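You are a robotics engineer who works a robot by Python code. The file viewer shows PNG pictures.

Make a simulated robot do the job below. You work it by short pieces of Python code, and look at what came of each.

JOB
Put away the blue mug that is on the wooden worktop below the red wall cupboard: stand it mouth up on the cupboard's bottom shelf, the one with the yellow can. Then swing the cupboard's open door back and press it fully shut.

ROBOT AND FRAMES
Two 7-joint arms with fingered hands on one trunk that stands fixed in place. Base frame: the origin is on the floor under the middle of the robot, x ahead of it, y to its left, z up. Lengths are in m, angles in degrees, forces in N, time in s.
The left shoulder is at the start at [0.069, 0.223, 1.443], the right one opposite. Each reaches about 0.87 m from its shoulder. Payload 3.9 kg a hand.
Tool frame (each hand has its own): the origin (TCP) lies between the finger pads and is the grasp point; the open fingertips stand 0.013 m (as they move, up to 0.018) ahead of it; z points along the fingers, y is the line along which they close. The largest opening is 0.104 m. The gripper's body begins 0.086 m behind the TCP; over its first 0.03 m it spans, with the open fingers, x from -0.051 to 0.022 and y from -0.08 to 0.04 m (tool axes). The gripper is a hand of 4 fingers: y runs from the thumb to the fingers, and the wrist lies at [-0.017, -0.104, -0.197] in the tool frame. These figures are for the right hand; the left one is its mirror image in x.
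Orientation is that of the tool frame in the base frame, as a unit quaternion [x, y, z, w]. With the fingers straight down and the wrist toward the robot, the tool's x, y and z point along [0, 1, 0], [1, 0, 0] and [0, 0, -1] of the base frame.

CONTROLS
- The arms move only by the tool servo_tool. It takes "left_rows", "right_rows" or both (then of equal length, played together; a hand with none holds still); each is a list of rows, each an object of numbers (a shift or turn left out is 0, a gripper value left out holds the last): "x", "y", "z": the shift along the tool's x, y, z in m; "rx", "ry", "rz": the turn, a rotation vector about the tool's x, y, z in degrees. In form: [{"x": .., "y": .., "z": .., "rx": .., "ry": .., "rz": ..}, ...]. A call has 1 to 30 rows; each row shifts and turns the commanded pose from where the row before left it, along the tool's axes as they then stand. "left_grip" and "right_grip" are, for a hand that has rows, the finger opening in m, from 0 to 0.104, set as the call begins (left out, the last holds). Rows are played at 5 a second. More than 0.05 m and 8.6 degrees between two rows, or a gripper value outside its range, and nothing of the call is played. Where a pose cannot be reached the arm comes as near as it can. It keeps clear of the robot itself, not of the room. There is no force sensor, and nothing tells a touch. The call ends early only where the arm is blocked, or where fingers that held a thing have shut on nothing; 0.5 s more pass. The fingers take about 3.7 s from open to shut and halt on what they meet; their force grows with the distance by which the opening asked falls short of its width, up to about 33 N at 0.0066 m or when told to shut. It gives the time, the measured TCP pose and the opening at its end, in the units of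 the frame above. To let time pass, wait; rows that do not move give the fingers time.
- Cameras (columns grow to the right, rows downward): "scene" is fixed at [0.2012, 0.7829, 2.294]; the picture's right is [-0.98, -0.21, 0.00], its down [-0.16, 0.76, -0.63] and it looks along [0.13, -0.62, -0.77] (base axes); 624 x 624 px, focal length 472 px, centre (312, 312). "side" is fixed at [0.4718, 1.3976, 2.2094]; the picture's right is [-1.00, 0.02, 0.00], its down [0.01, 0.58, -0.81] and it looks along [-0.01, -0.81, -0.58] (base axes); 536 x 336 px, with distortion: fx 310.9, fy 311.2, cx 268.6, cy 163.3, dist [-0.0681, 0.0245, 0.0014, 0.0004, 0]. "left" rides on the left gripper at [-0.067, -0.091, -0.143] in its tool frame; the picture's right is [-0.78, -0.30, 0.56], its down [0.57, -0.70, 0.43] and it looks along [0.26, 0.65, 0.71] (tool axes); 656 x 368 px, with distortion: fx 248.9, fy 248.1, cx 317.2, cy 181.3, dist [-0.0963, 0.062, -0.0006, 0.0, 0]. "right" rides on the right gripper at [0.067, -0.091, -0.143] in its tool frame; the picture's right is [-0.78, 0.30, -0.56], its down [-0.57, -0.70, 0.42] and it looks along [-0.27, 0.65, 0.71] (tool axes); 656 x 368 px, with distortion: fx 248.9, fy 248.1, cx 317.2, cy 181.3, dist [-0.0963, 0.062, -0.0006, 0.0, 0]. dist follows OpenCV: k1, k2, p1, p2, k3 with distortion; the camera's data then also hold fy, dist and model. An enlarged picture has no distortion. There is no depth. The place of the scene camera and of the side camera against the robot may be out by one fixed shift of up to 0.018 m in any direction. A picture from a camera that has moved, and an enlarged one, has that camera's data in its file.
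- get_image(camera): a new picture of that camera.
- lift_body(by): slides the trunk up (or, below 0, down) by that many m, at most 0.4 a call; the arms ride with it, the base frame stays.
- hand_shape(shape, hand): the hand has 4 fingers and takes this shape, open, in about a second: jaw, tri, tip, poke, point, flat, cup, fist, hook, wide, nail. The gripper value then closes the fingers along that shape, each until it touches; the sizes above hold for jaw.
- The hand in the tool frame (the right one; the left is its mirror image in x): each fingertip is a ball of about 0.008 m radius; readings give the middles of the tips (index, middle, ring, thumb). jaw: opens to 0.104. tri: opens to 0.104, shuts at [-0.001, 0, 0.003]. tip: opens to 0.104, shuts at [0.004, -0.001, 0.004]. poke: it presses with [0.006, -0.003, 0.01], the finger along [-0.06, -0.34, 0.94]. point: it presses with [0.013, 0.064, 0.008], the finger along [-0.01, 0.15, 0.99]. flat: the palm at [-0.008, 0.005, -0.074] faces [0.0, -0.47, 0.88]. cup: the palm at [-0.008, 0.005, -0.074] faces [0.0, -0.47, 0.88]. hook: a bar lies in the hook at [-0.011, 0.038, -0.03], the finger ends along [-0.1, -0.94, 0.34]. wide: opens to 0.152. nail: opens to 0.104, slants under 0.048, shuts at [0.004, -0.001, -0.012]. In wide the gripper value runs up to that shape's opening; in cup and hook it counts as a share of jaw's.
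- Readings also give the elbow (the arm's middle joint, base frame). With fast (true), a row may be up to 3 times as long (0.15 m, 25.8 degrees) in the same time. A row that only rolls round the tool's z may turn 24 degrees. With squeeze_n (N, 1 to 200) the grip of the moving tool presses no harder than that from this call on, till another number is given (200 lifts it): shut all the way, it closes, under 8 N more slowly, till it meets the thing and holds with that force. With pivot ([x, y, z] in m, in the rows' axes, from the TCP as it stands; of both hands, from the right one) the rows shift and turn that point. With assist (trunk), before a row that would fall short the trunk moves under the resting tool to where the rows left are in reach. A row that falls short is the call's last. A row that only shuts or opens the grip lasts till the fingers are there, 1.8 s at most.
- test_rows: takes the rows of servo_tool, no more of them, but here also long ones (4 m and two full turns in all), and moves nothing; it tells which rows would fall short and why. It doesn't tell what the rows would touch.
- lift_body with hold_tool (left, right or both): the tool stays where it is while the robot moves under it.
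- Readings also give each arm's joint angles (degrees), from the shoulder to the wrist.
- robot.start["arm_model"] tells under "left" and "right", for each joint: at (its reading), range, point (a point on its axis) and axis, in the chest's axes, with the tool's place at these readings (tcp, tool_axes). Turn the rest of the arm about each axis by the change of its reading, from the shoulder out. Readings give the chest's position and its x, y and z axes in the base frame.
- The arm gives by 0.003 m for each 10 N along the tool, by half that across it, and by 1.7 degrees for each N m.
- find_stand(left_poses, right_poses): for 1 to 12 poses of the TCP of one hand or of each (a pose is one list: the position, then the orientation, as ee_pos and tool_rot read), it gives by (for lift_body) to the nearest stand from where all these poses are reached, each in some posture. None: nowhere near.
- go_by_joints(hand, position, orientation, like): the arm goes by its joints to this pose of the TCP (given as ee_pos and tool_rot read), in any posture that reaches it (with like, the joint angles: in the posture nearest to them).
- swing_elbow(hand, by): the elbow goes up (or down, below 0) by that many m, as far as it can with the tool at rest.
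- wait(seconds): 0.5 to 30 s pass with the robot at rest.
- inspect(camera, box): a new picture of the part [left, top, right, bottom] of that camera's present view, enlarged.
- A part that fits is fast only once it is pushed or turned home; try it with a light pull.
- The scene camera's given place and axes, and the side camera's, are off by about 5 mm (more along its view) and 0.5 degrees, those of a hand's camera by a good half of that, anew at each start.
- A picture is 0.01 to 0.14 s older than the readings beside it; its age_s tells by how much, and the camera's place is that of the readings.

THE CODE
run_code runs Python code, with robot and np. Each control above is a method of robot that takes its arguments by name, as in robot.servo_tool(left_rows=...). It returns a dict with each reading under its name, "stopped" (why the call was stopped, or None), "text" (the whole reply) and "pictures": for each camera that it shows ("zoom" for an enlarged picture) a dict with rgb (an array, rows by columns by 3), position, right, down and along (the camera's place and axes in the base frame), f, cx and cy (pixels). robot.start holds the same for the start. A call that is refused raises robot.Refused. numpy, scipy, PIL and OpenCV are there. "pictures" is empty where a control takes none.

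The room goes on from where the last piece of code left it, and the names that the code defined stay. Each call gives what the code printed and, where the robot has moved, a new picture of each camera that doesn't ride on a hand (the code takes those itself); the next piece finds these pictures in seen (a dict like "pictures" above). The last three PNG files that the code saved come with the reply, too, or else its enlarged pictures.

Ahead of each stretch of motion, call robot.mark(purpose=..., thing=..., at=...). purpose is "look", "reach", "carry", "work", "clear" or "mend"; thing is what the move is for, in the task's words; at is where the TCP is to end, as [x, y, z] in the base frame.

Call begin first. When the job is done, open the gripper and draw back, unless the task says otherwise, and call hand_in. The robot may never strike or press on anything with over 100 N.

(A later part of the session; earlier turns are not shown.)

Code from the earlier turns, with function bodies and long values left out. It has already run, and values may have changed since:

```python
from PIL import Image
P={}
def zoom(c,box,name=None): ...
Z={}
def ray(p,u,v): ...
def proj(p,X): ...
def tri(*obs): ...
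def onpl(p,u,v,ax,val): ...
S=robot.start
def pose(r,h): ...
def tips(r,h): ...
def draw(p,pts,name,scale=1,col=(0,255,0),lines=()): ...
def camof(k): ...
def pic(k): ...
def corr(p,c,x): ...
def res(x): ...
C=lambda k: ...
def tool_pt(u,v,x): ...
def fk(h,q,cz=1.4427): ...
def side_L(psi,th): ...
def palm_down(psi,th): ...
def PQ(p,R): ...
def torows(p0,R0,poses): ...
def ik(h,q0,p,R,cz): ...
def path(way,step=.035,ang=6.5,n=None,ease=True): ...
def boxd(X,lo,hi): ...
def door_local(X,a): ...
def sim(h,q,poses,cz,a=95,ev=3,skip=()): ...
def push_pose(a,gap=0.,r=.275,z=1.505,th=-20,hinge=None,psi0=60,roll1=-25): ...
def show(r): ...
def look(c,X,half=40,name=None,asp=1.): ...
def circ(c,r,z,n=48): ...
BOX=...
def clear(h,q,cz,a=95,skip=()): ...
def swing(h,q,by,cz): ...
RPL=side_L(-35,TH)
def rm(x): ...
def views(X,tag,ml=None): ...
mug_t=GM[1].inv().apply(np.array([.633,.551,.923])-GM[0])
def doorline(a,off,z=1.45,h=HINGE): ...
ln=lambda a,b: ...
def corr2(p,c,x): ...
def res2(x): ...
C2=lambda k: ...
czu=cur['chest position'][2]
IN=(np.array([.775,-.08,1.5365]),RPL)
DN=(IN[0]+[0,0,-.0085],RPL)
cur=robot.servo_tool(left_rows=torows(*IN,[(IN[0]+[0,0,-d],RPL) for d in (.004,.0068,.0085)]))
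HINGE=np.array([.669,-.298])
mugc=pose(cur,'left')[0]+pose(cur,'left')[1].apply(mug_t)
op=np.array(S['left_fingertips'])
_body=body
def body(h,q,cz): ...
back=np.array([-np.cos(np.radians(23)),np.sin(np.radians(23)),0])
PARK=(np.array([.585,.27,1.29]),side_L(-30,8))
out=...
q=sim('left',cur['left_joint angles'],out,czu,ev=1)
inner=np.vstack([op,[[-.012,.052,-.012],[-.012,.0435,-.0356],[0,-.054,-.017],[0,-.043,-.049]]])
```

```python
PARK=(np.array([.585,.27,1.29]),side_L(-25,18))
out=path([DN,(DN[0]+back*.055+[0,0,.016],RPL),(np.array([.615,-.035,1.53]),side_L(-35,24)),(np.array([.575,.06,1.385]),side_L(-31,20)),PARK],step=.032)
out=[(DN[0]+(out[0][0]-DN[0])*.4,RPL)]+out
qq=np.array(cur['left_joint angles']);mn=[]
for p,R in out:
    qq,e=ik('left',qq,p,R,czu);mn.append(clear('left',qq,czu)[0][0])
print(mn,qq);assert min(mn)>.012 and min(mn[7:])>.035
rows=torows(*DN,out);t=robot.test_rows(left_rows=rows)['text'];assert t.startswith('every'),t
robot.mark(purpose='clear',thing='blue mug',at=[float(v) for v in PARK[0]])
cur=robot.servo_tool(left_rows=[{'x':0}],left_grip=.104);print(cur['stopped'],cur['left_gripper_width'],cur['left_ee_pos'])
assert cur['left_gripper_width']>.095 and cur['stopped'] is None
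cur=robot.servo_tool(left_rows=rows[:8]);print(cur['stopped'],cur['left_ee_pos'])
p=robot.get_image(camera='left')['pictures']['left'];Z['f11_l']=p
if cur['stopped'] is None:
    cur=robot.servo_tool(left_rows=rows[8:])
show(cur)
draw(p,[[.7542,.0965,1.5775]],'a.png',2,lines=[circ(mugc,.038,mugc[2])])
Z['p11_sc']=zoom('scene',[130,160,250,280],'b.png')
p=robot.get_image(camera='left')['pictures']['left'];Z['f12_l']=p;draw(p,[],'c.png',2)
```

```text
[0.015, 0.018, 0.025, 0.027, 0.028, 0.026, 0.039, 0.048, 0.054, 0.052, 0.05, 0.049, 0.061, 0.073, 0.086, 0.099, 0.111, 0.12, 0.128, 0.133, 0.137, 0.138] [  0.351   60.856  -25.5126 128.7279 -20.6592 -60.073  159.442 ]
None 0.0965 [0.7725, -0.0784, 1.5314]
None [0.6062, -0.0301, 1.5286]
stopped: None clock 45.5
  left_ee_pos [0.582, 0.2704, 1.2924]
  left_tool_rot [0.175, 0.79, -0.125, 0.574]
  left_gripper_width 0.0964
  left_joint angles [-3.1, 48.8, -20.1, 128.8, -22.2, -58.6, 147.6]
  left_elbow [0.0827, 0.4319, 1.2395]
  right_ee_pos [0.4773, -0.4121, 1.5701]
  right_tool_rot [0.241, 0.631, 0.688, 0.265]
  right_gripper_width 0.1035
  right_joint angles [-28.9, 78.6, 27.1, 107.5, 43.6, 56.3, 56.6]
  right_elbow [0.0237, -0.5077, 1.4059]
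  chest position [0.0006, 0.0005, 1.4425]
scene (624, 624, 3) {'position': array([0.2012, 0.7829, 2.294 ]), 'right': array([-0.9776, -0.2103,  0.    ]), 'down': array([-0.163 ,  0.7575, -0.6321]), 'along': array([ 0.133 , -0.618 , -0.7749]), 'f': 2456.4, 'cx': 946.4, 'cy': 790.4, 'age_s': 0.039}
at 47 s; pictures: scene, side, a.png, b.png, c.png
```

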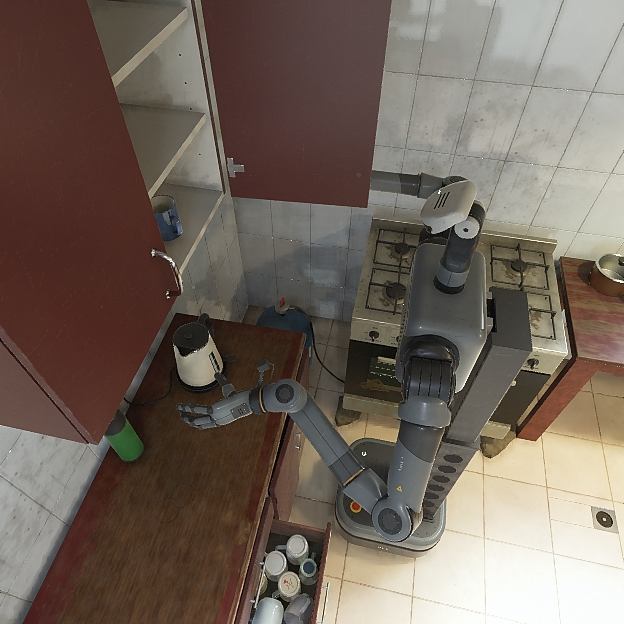

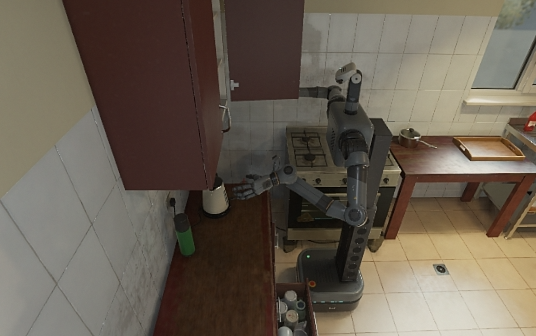

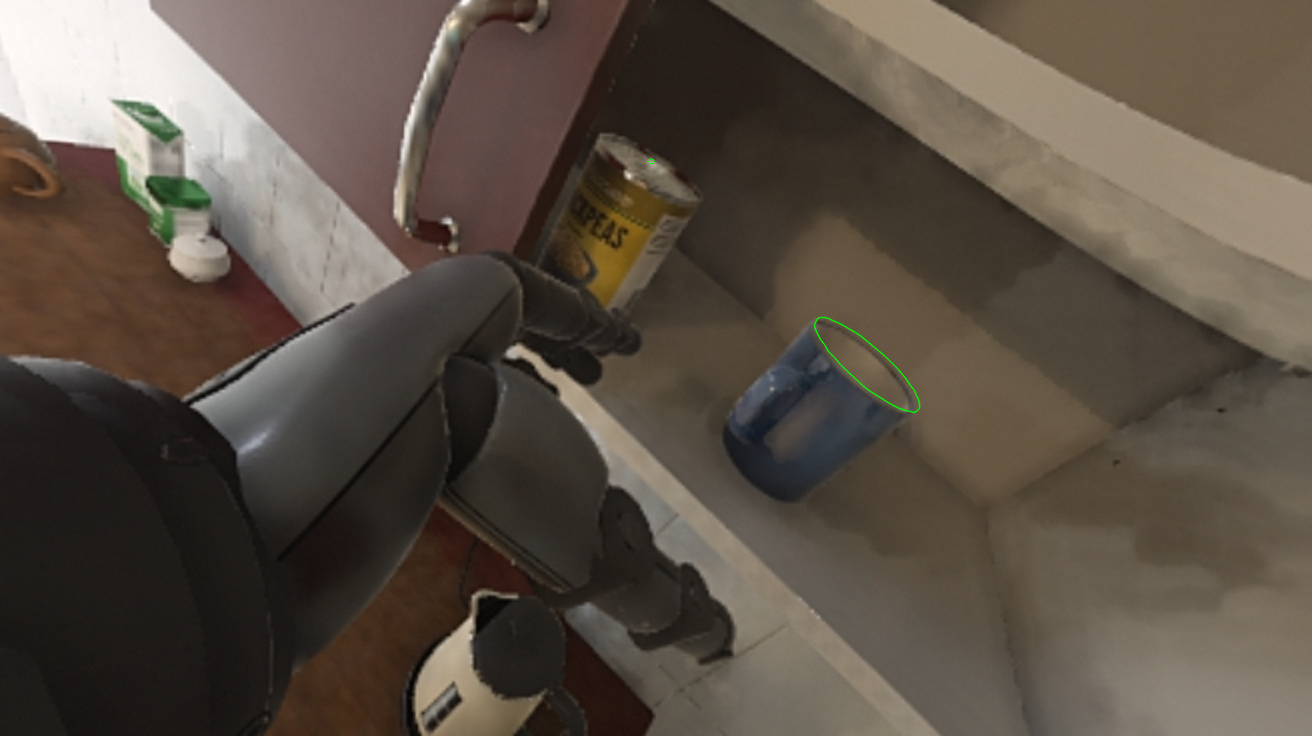

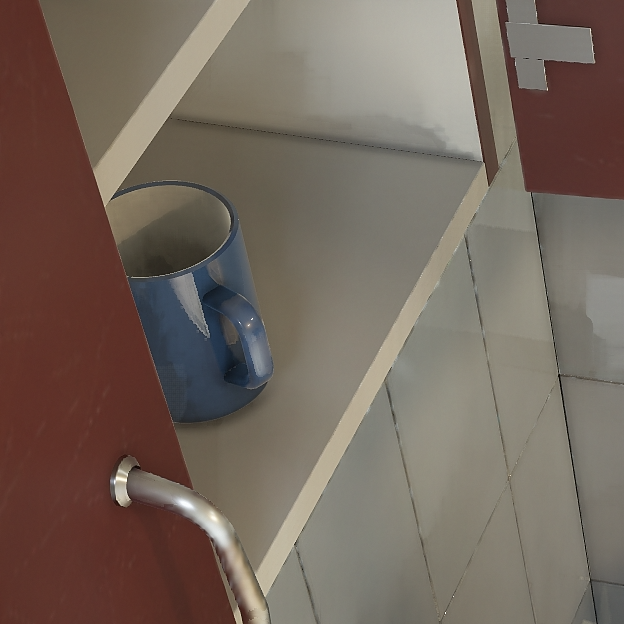

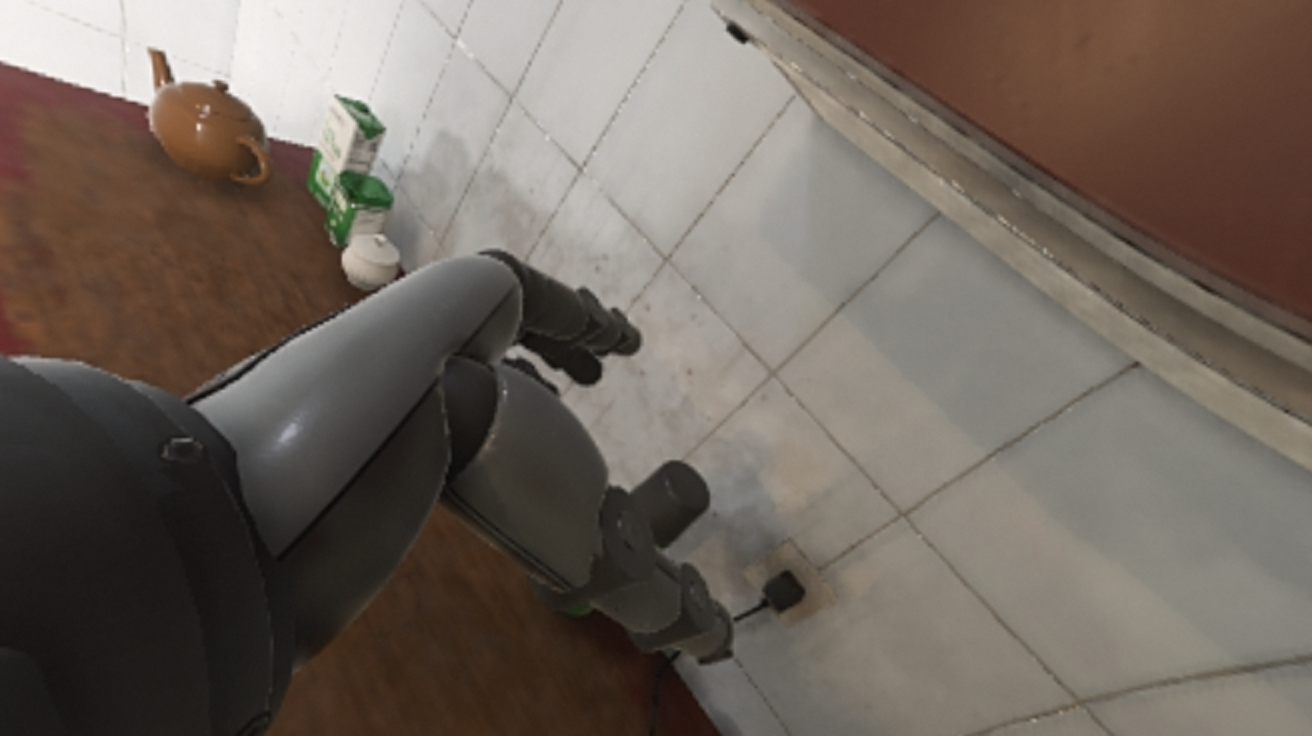

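```python
pR3,RR3=pose(cur,'right');czu=cur['chest position'][2]
kw=dict(r=.27,z=1.503)
A0=95
app=path([(pR3,RR3),push_pose(A0,.045,**kw),push_pose(A0,.010,**kw)],step=.025)
q=np.array(cur['right_joint angles'])
for p,R in app:
    q,e=ik('right',q,p,R,czu);th_=door_local(p+R.apply([0,-.06,0]),A0)
    print(p,q.round(0),clear('right',q,czu,A0),'thumb',round(float(boxd(th_,[0,0,1.452],[.4,.018,2]))-.01,3))
w=np.r_[.35,.5,.75,np.ones(22),.8,.55,.3];angs=A0+2-np.cumsum(w)/w.sum()*(A0+2-5)
arc=[push_pose(a,0,**kw) for a in angs]
q=sim('right',q,arc,czu,np.minimum(angs,A0),ev=3,skip=('fing',))
fin=push_pose(0,-.005,**kw);q,e=ik('right',q,*fin,czu);print(fin[0],fin[0]+fin[1].apply(S['right_fingertips']),clear('right',q,czu,0,('fing',)))
print(robot.test_rows(right_rows=torows(pR3,RR3,app+arc[::2]+[fin]))['text'])
```

```text
[ 0.471  -0.4119  1.5583] [-30.  77.  26. 108.  43.  58.  56.] [(0.067, 'cam', 'dhandle'), (0.079, 'fing', 'door')] thumb 0.082
[ 0.4589 -0.4107  1.5355] [-30.  75.  24. 109.  42.  62.  55.] [(0.075, 'fing', 'door'), (0.078, 'cam', 'dhandle')] thumb 0.078
[ 0.4438 -0.407   1.5075] [-30.  72.  19. 109.  41.  67.  54.] [(0.068, 'fing', 'door'), (0.083, 'fing', 'dhandle')] thumb 0.071
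[ 0.431  -0.4012  1.484 ] [-30.  70.  15. 110.  40.  72.  53.] [(0.062, 'fing', 'door'), (0.071, 'fing', 'dhandle')] thumb 0.066
[ 0.4204 -0.3937  1.4656] [-29.  68.  11. 110.  39.  76.  52.] [(0.059, 'fing', 'dhandle'), (0.061, 'fing', 'door')] thumb 0.065
[ 0.4123 -0.3845  1.4527] [-28.  66.   8. 110.  38.  78.  51.] [(0.049, 'fing', 'dhandle'), (0.059, 'fing', 'door')] thumb 0.064
[ 0.4066 -0.374   1.4459] [-27.  65.   6. 112.  37.  79.  50.] [(0.039, 'fing', 'dhandle'), (0.049, 'fing', 'door')] thumb 0.062
[ 0.4033 -0.3601  1.445 ] [-28.  65.   6. 114.  37.  79.  49.] [(0.03, 'fing', 'dhandle'), (0.036, 'fing', 'door')] thumb 0.057
[ 0.4019 -0.3422  1.445 ] [-28.  64.   5. 117.  36.  77.  47.] [(0.018, 'fing', 'door'), (0.023, 'fing', 'dhandle')] thumb 0.054
[ 0.4016 -0.3329  1.445 ] [-28.  64.   4. 118.  36.  76.  46.] [(0.008, 'fing', 'door'), (0.022, 'fing', 'dhandle')] thumb 0.053
0 [ 0.401 -0.326  1.445] [-28.  64.   4. 119.  36.  75.  45.] 0.0 elb [-0.01 -0.48  1.33] [(0.029, 'hand', 'dhandle'), (0.033, 'pip', 'door')]
3 [ 0.4   -0.288  1.445] [-28.  60.   2. 125.  34.  70.  36.] 0.0 elb [-0.01 -0.47  1.31] [(0.029, 'pip', 'door'), (0.03, 'hand', 'dhandle')]
6 [ 0.409 -0.237  1.444] [-25.  56.  -4. 131.  31.  62.  23.] 0.0 elb [-0.01 -0.46  1.29] [(0.029, 'pip', 'door'), (0.035, 'hand', 'dhandle')]
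9 [ 0.426 -0.189  1.444] [-18.  50. -12. 134.  28.  53.  11.] 0.0 elb [ 0.01 -0.44  1.26] [(0.028, 'pip', 'door'), (0.04, 'hand', 'dhandle')]
12 [ 0.453 -0.145  1.444] [-11.  42. -19. 134.  26.  44.  -1.] 0.0 elb [ 0.04 -0.41  1.22] [(0.027, 'pip', 'door'), (0.046, 'hand', 'dhandle')]
15 [ 0.488 -0.108  1.444] [ -3.  34. -24. 130.  23.  37. -11.] 0.0 elb [ 0.08 -0.38  1.2 ] [(0.026, 'pip', 'door'), (0.051, 'hand', 'dhandle')]
18 [ 0.53  -0.078  1.444] [  4.  26. -26. 124.  21.  31. -20.] 0.0 elb [ 0.12 -0.34  1.18] [(0.025, 'pip', 'door'), (0.056, 'pip', 'dhandle')]
21 [ 0.576 -0.056  1.445] [ 10.  18. -27. 116.  20.  28. -27.] 0.0 elb [ 0.15 -0.3   1.17] [(0.023, 'pip', 'door'), (0.059, 'pip', 'dhandle')]
24 [ 0.626 -0.044  1.445] [ 17.  13. -25. 107.  19.  26. -34.] 0.0 elb [ 0.19 -0.27  1.18] [(0.022, 'pip', 'door'), (0.06, 'pip', 'dhandle')]
27 [ 0.654 -0.042  1.445] [ 21.  10. -24. 101.  18.  26. -37.] 0.0 elb [ 0.2  -0.25  1.18] [(0.021, 'pip', 'door'), (0.061, 'pip', 'dhandle')]
[ 0.6825 -0.0427  1.4458] [[ 0.6656 -0.0068  1.4923]
 [ 0.666  -0.028   1.503 ]
 [ 0.6628 -0.0516  1.5109]
 [ 0.7034 -0.0665  1.3948]] [(0.016, 'pip', 'door'), (0.044, 'pip', 'shelf')]
every row is in reach
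right fingertips at the last pose, as now bent (base frame): [[0.667, -0.007, 1.491], [0.668, -0.028, 1.502], [0.664, -0.05, 1.511], [0.706, -0.066, 1.395]]
at 49 s; pictures: scene, side
```

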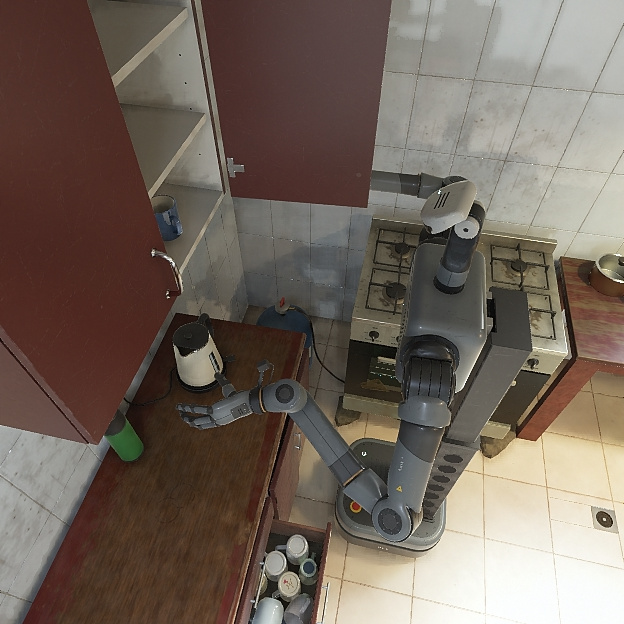

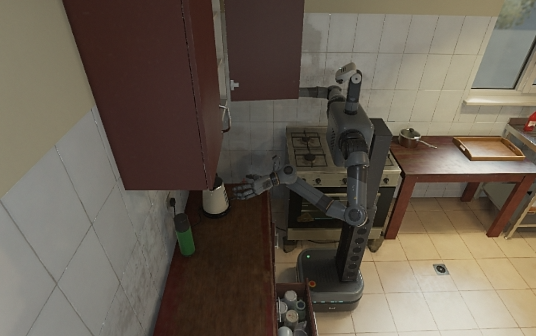

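```python
robot.mark(purpose='reach',thing="cupboard's open door",at=[float(v) for v in app[-1][0]])
cur=robot.servo_tool(right_rows=torows(pR3,RR3,app));show(cur);print(cur['right_fingertips'])
pm,Rm=pose(cur,'right');print(pm-app[-1][0],(app[-1][1].inv()*Rm).as_rotvec(degrees=True))
p=robot.get_image(camera='right')['pictures']['right'];Z['f13_r']=p
draw(p,[],'a.png',2,lines=[doorline(95,0,1.4528,HINGE)[:17]])
z=zoom('scene',[240,130,420,310],'b.png')
```

```text
stopped: None clock 51.9
  left_ee_pos [0.582, 0.2704, 1.2922]
  left_tool_rot [0.175, 0.79, -0.126, 0.574]
  left_gripper_width 0.0964
  left_joint angles [-3.1, 48.7, -20.2, 128.7, -22.4, -58.5, 147.7]
  left_elbow [0.0812, 0.4345, 1.243]
  right_ee_pos [0.4033, -0.331, 1.4447]
  right_tool_rot [0.15, 0.553, 0.791, 0.214]
  right_gripper_width 0.1035
  right_joint angles [-27.6, 63.7, 3.9, 118.2, 36.0, 75.8, 45.3]
  right_elbow [-0.0046, -0.4782, 1.3295]
  chest position [0.0005, 0.0005, 1.4434]
[[0.0128, 0.0596, 0.0037], [-0.0109, 0.0602, 0.0043], [-0.0347, 0.0595, 0.0005], [-0.0001, -0.06, 0.0003]]
[ 0.0017  0.0019 -0.0003] [-0.0746 -0.2957 -0.0703]
scene (624, 624, 3) {'position': array([0.2012, 0.7829, 2.294 ]), 'right': array([-0.9776, -0.2103,  0.    ]), 'down': array([-0.163 ,  0.7575, -0.6321]), 'along': array([ 0.133 , -0.618 , -0.7749]), 'f': 1637.6, 'cx': 249.6, 'cy': 630.9, 'age_s': 0.034}
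at 53 s; pictures: scene, side, a.png, b.png
```

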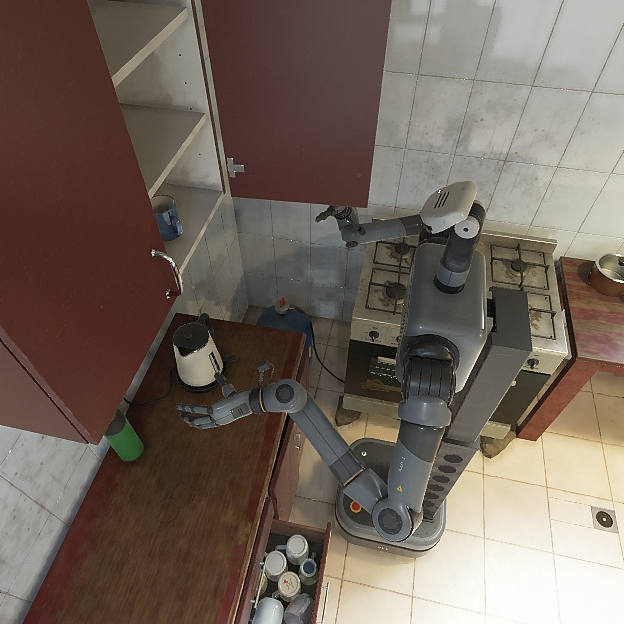

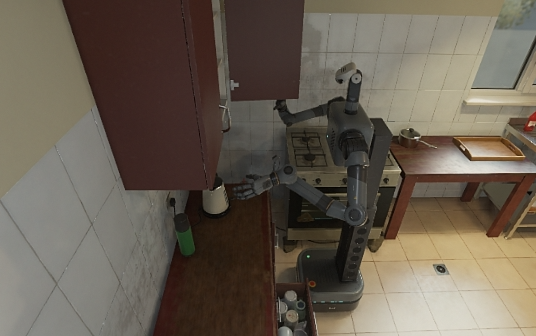

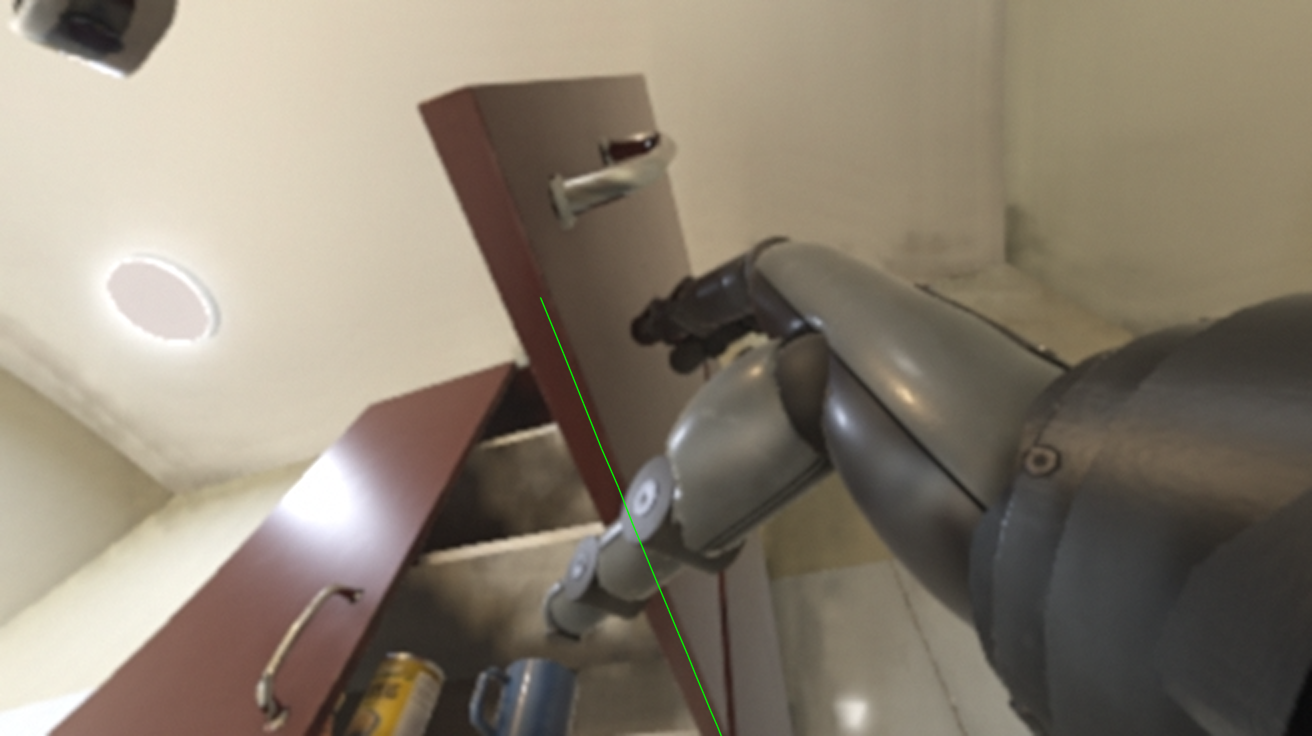

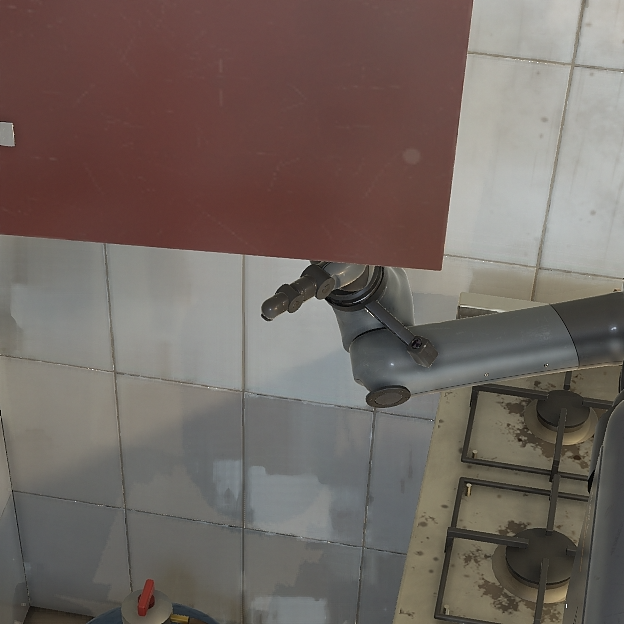

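```python
p0=app[-1][0]+(pm-app[-1][0])*.6
rows=torows(p0,app[-1][1],arc);t=robot.test_rows(right_rows=rows)['text'];assert t.startswith('every'),t
robot.mark(purpose='work',thing="cupboard's open door",at=[float(v) for v in fin[0]])
cur=robot.servo_tool(right_rows=rows);show(cur);print(cur['right_fingertips'])
pm,Rm=pose(cur,'right');print(pm-arc[-1][0],(arc[-1][1].inv()*Rm).as_rotvec(degrees=True),tips(cur,'right'))
p=robot.get_image(camera='right')['pictures']['right'];Z['f14_r']=p
draw(C2('f14_r'),[],'a.png',2,lines=[doorline(5,0,1.4528,HINGE)[5:]])
z=zoom('scene',[110,170,270,330],'b.png')
```

```text
stopped: None clock 61.5
  left_ee_pos [0.582, 0.2704, 1.2924]
  left_tool_rot [0.175, 0.79, -0.126, 0.574]
  left_gripper_width 0.0964
  left_joint angles [-3.1, 48.8, -20.2, 128.8, -22.3, -58.6, 147.6]
  left_elbow [0.0842, 0.4348, 1.2418]
  right_ee_pos [0.6569, -0.0428, 1.4449]
  right_tool_rot [0.265, 0.525, 0.501, 0.636]
  right_gripper_width 0.1035
  right_joint angles [21.0, 10.4, -23.6, 101.3, 19.1, 25.5, -37.7]
  right_elbow [0.2039, -0.2528, 1.184]
  chest position [0.0004, 0.0011, 1.4421]
[[0.0128, 0.0596, 0.0037], [-0.0109, 0.0602, 0.0043], [-0.0347, 0.0595, 0.0005], [-0.0001, -0.06, 0.0003]]
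[ 0.0025 -0.0006 -0.0006] [0.2297 0.0756 0.0251] [[ 0.6383 -0.009   1.4923]
 [ 0.6399 -0.0304  1.5025]
 [ 0.6378 -0.0531  1.5103]
 [ 0.6787 -0.0643  1.3933]]
scene (624, 624, 3) {'position': array([0.2012, 0.7829, 2.294 ]), 'right': array([-0.9776, -0.2103,  0.    ]), 'down': array([-0.163 ,  0.7575, -0.6321]), 'along': array([ 0.133 , -0.618 , -0.7749]), 'f': 1842.3, 'cx': 787.8, 'cy': 553.8, 'age_s': 0.036}
at 63 s; pictures: scene, side, a.png, b.png
```

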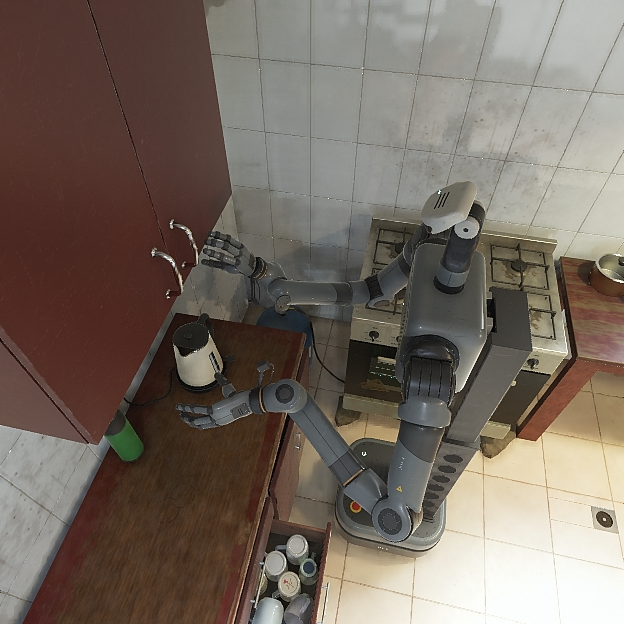

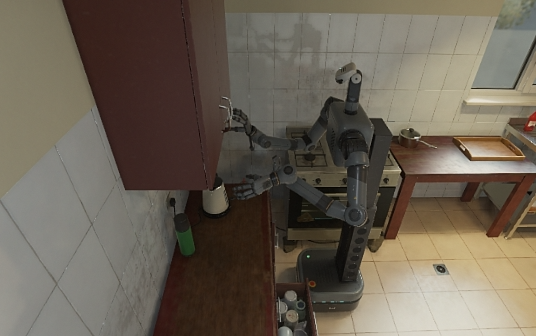

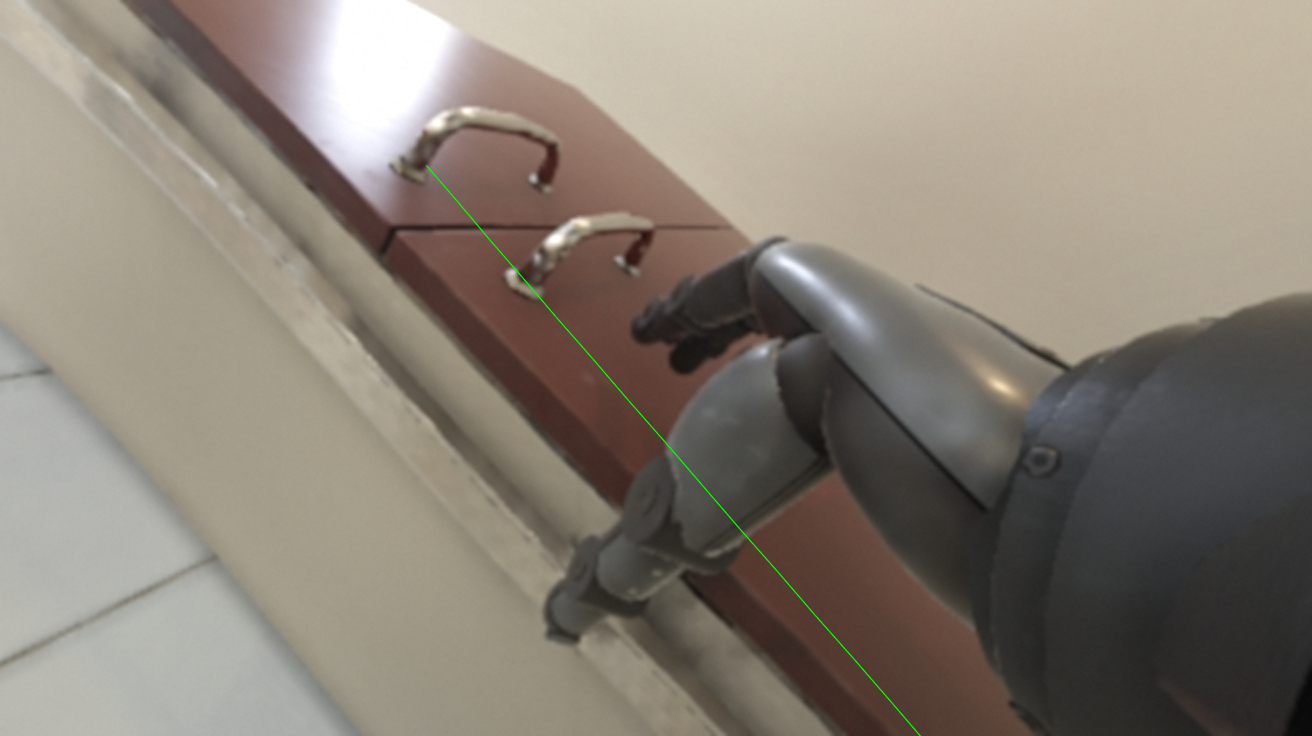

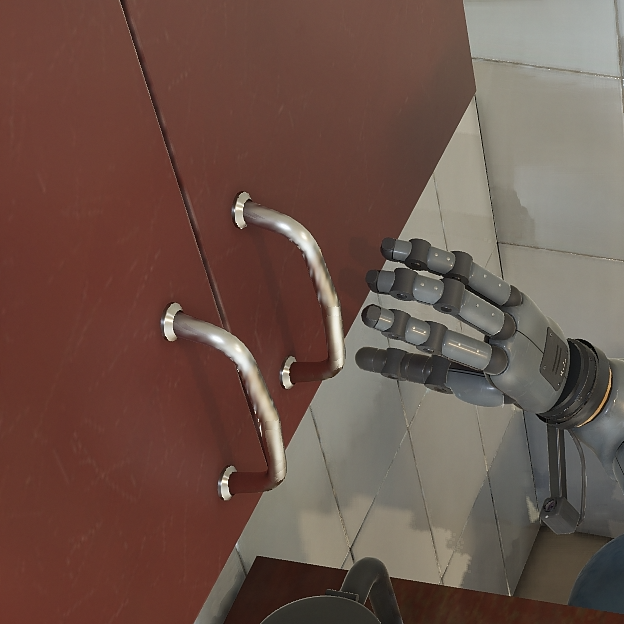

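```python
Z['s14_r']=zoom('right',[160,90,240,150],'a.png')
print([onpl(C2('f14_r'),u,v,2,1.4528) for u,v in [(195,113),(198.5,116),(320,236)]])
Rf=push_pose(0,0,**kw)[1]
p0=arc[-1][0]+(pm-arc[-1][0])*.8
prs=[push_pose(3,0,**kw),push_pose(1.3,0,**kw),push_pose(0,.002,**kw),push_pose(0,-.0015,**kw),push_pose(0,-.0045,**kw)]
robot.mark(purpose='work',thing="cupboard's open door",at=[float(v) for v in prs[-1][0]])
cur=robot.servo_tool(right_rows=torows(p0,arc[-1][1],prs));show(cur);print(cur['right_fingertips'])
pm,Rm=pose(cur,'right');print(pm-prs[-1][0],(Rf.inv()*Rm).as_rotvec(degrees=True),tips(cur,'right'))
Z['s15_r']=zoom('right',[110,60,400,250],'b.png')
Z['s15_sc']=zoom('scene',[140,210,240,310],'c.png')
```

```text
right (373, 656, 3) {'position': array([ 0.5524, -0.0409,  1.2968]), 'right': array([-0.585 , -0.7081,  0.3955]), 'down': array([ 0.6766, -0.6949, -0.2436]), 'along': array([0.4473, 0.125 , 0.8855]), 'f': 1472.9, 'cx': 1040.8, 'cy': 560.4, 'age_s': 0.039}
[array([0.6682, 0.1012, 1.4528]), array([0.6677, 0.0965, 1.4528]), array([ 0.6646, -0.0497,  1.4528])]
stopped: None clock 66.3
  left_ee_pos [0.5817, 0.2702, 1.2923]
  left_tool_rot [0.175, 0.79, -0.125, 0.574]
  left_gripper_width 0.0964
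  left_joint angles [-3.1, 48.8, -20.2, 128.8, -22.3, -58.6, 147.6]
  left_elbow [0.0842, 0.4348, 1.2418]
  right_ee_pos [0.6802, -0.0436, 1.4463]
  right_tool_rot [0.268, 0.521, 0.479, 0.654]
  right_gripper_width 0.1035
  right_joint angles [24.6, 8.9, -22.4, 96.0, 18.7, 26.2, -39.8]
  right_elbow [0.2212, -0.2437, 1.1937]
  chest position [-0.0001, 0.0003, 1.4426]
[[0.0128, 0.0596, 0.0037], [-0.0111, 0.0608, 0.0042], [-0.0347, 0.0595, 0.0005], [-0.0001, -0.06, 0.0003]]
[-0.0018 -0.0009  0.0005] [-0.3118  0.1141 -0.0879] [[ 0.663  -0.0078  1.4926]
 [ 0.663  -0.0288  1.504 ]
 [ 0.6601 -0.0513  1.5117]
 [ 0.7013 -0.0675  1.3955]]
right (373, 656, 3) {'position': array([ 0.5764, -0.0411,  1.2976]), 'right': array([-0.6233, -0.6674,  0.4075]), 'down': array([ 0.6428, -0.734 , -0.2188]), 'along': array([0.4452, 0.1256, 0.8866]), 'f': 470.3, 'cx': 450.9, 'cy': 237.5, 'age_s': 0.022}
scene (624, 624, 3) {'position': array([0.2012, 0.7829, 2.294 ]), 'right': array([-0.9776, -0.2103,  0.    ]), 'down': array([-0.163 ,  0.7575, -0.6321]), 'along': array([ 0.133 , -0.618 , -0.7749]), 'f': 2947.7, 'cx': 1073.3, 'cy': 636.5, 'age_s': 0.037}
at 67 s; pictures: scene, side, a.png, b.png, c.png
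```

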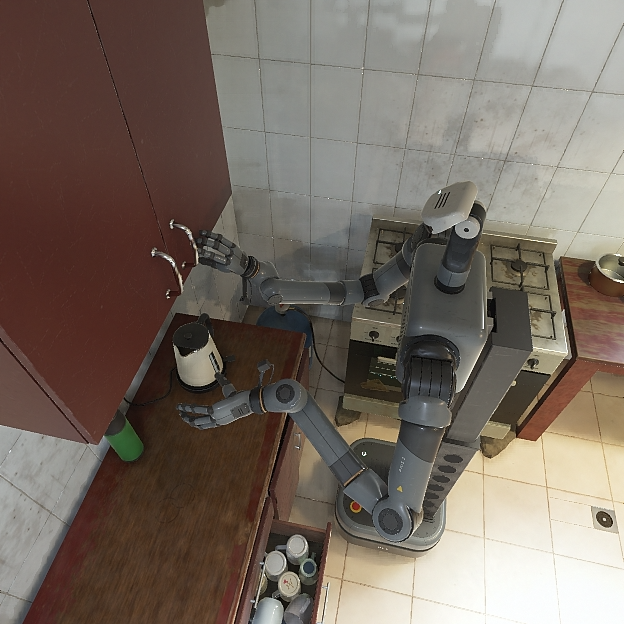

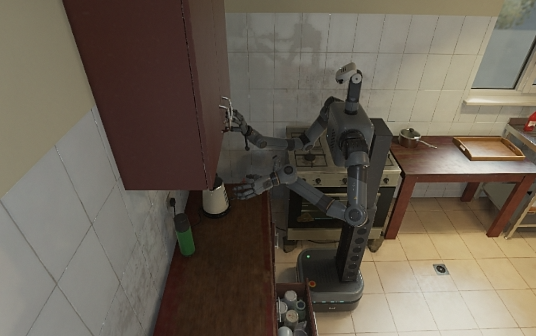

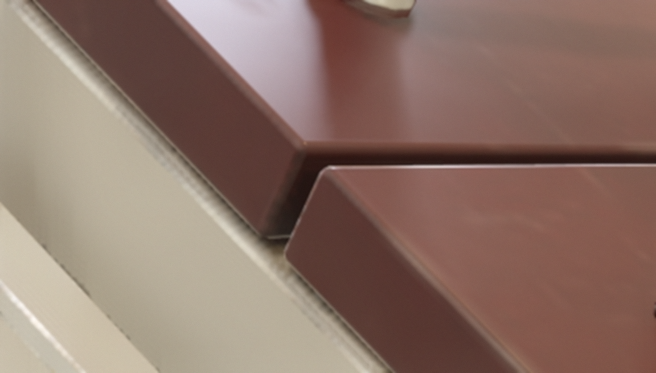

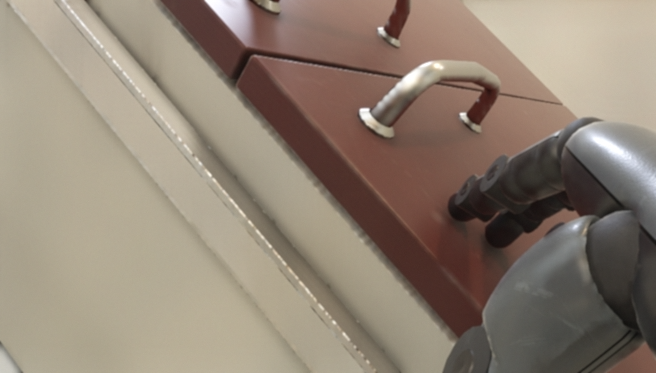

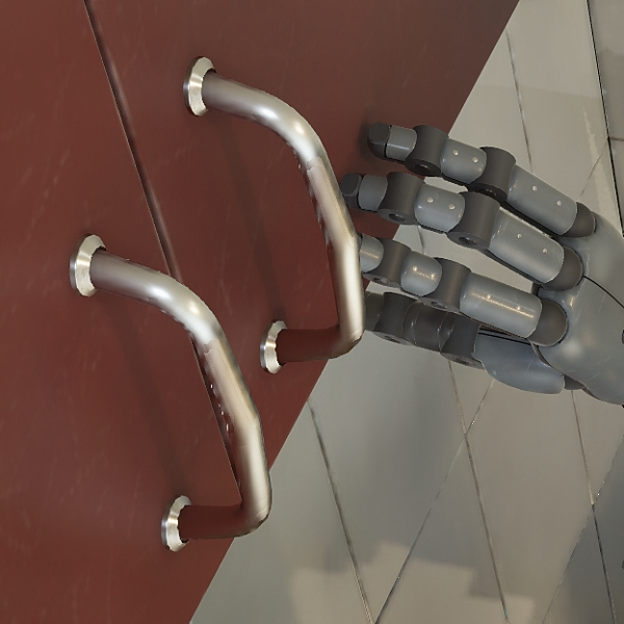

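```python
END=(prs[-1][0]+[-.12,-.01,-.03],Rf)
bk=path([prs[-1],END],step=.028);rows=torows(*prs[-1],bk)
t=robot.test_rows(right_rows=rows)['text'];assert t.startswith('every'),t
robot.mark(purpose='clear',thing="cupboard's door",at=[float(v) for v in END[0]])
cur=robot.servo_tool(right_rows=rows);show(cur)
z,p=look('right',[.669,.10,1.47],35,'a.png',1.7)
z=zoom('side',[195,85,255,145],'b.png')
a=P['scene']['rgb'].astype(float);b=robot.get_image(camera='scene')['pictures']['scene']['rgb'].astype(float)
Image.fromarray(np.clip(np.abs(a-b)*3,0,255).astype(np.uint8)).save('c.png')
```

```text
stopped: None clock 71.3
  left_ee_pos [0.5829, 0.271, 1.291]
  left_tool_rot [0.175, 0.79, -0.126, 0.574]
  left_gripper_width 0.0964
  left_joint angles [-3.2, 48.7, -20.2, 128.7, -22.4, -58.6, 147.6]
  left_elbow [0.085, 0.433, 1.2416]
  right_ee_pos [0.5601, -0.0528, 1.4148]
  right_tool_rot [0.268, 0.523, 0.477, 0.653]
  right_gripper_width 0.1036
  right_joint angles [2.1, 10.9, -28.5, 118.8, 12.9, 24.5, -42.6]
  right_elbow [0.1057, -0.2664, 1.1555]
  chest position [0.001, 0.0003, 1.441]
side (332, 536, 3) {'position': array([0.4718, 1.3976, 2.2094]), 'right': array([-0.9999,  0.017 ,  0.    ]), 'down': array([ 0.0099,  0.5803, -0.8143]), 'along': array([-0.0139, -0.8142, -0.5804]), 'f': 1698.6, 'cx': 508.1, 'cy': 431.5, 'age_s': 0.019}
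at 73 s; pictures: scene, side, a.png, b.png, c.png
```

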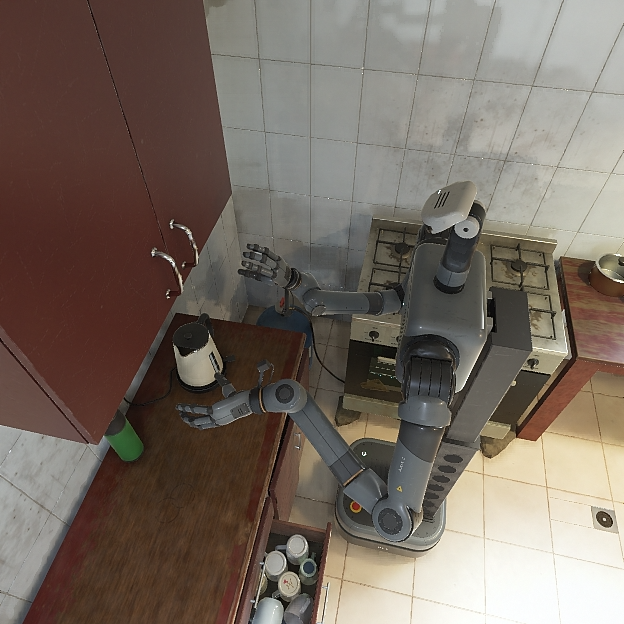

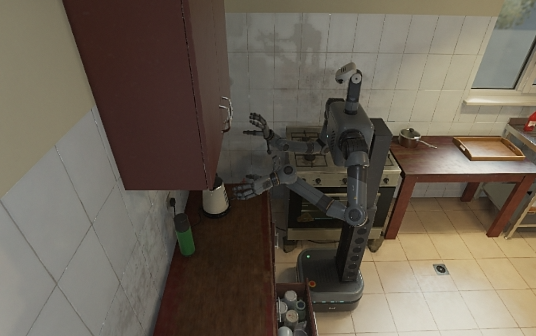

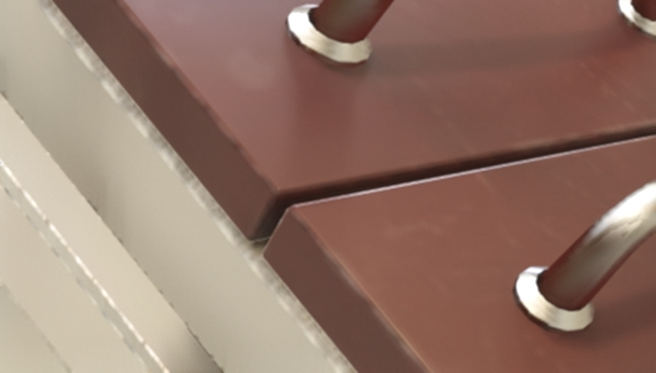

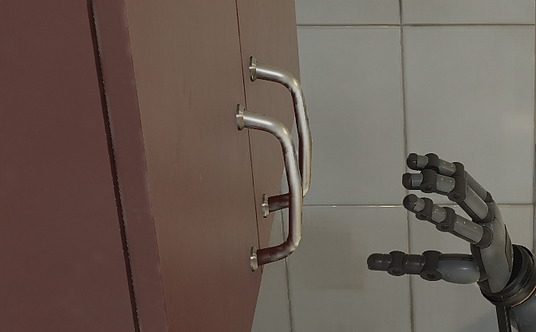

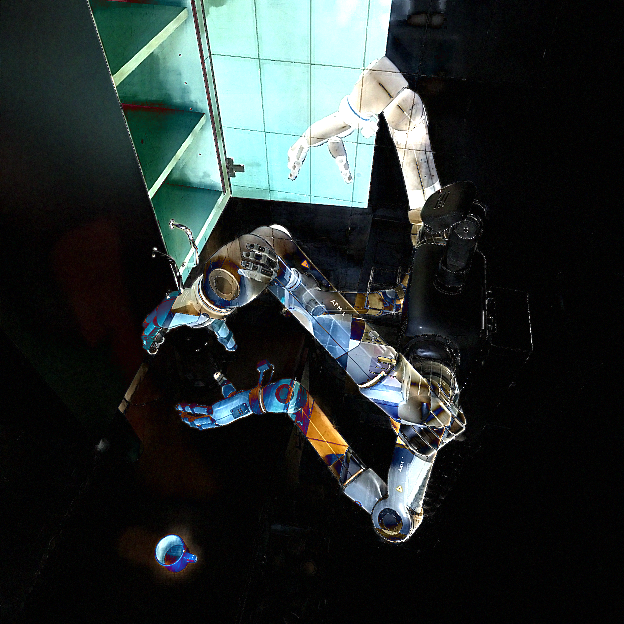

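Request:
hand_in()

```text
Handed in.
```

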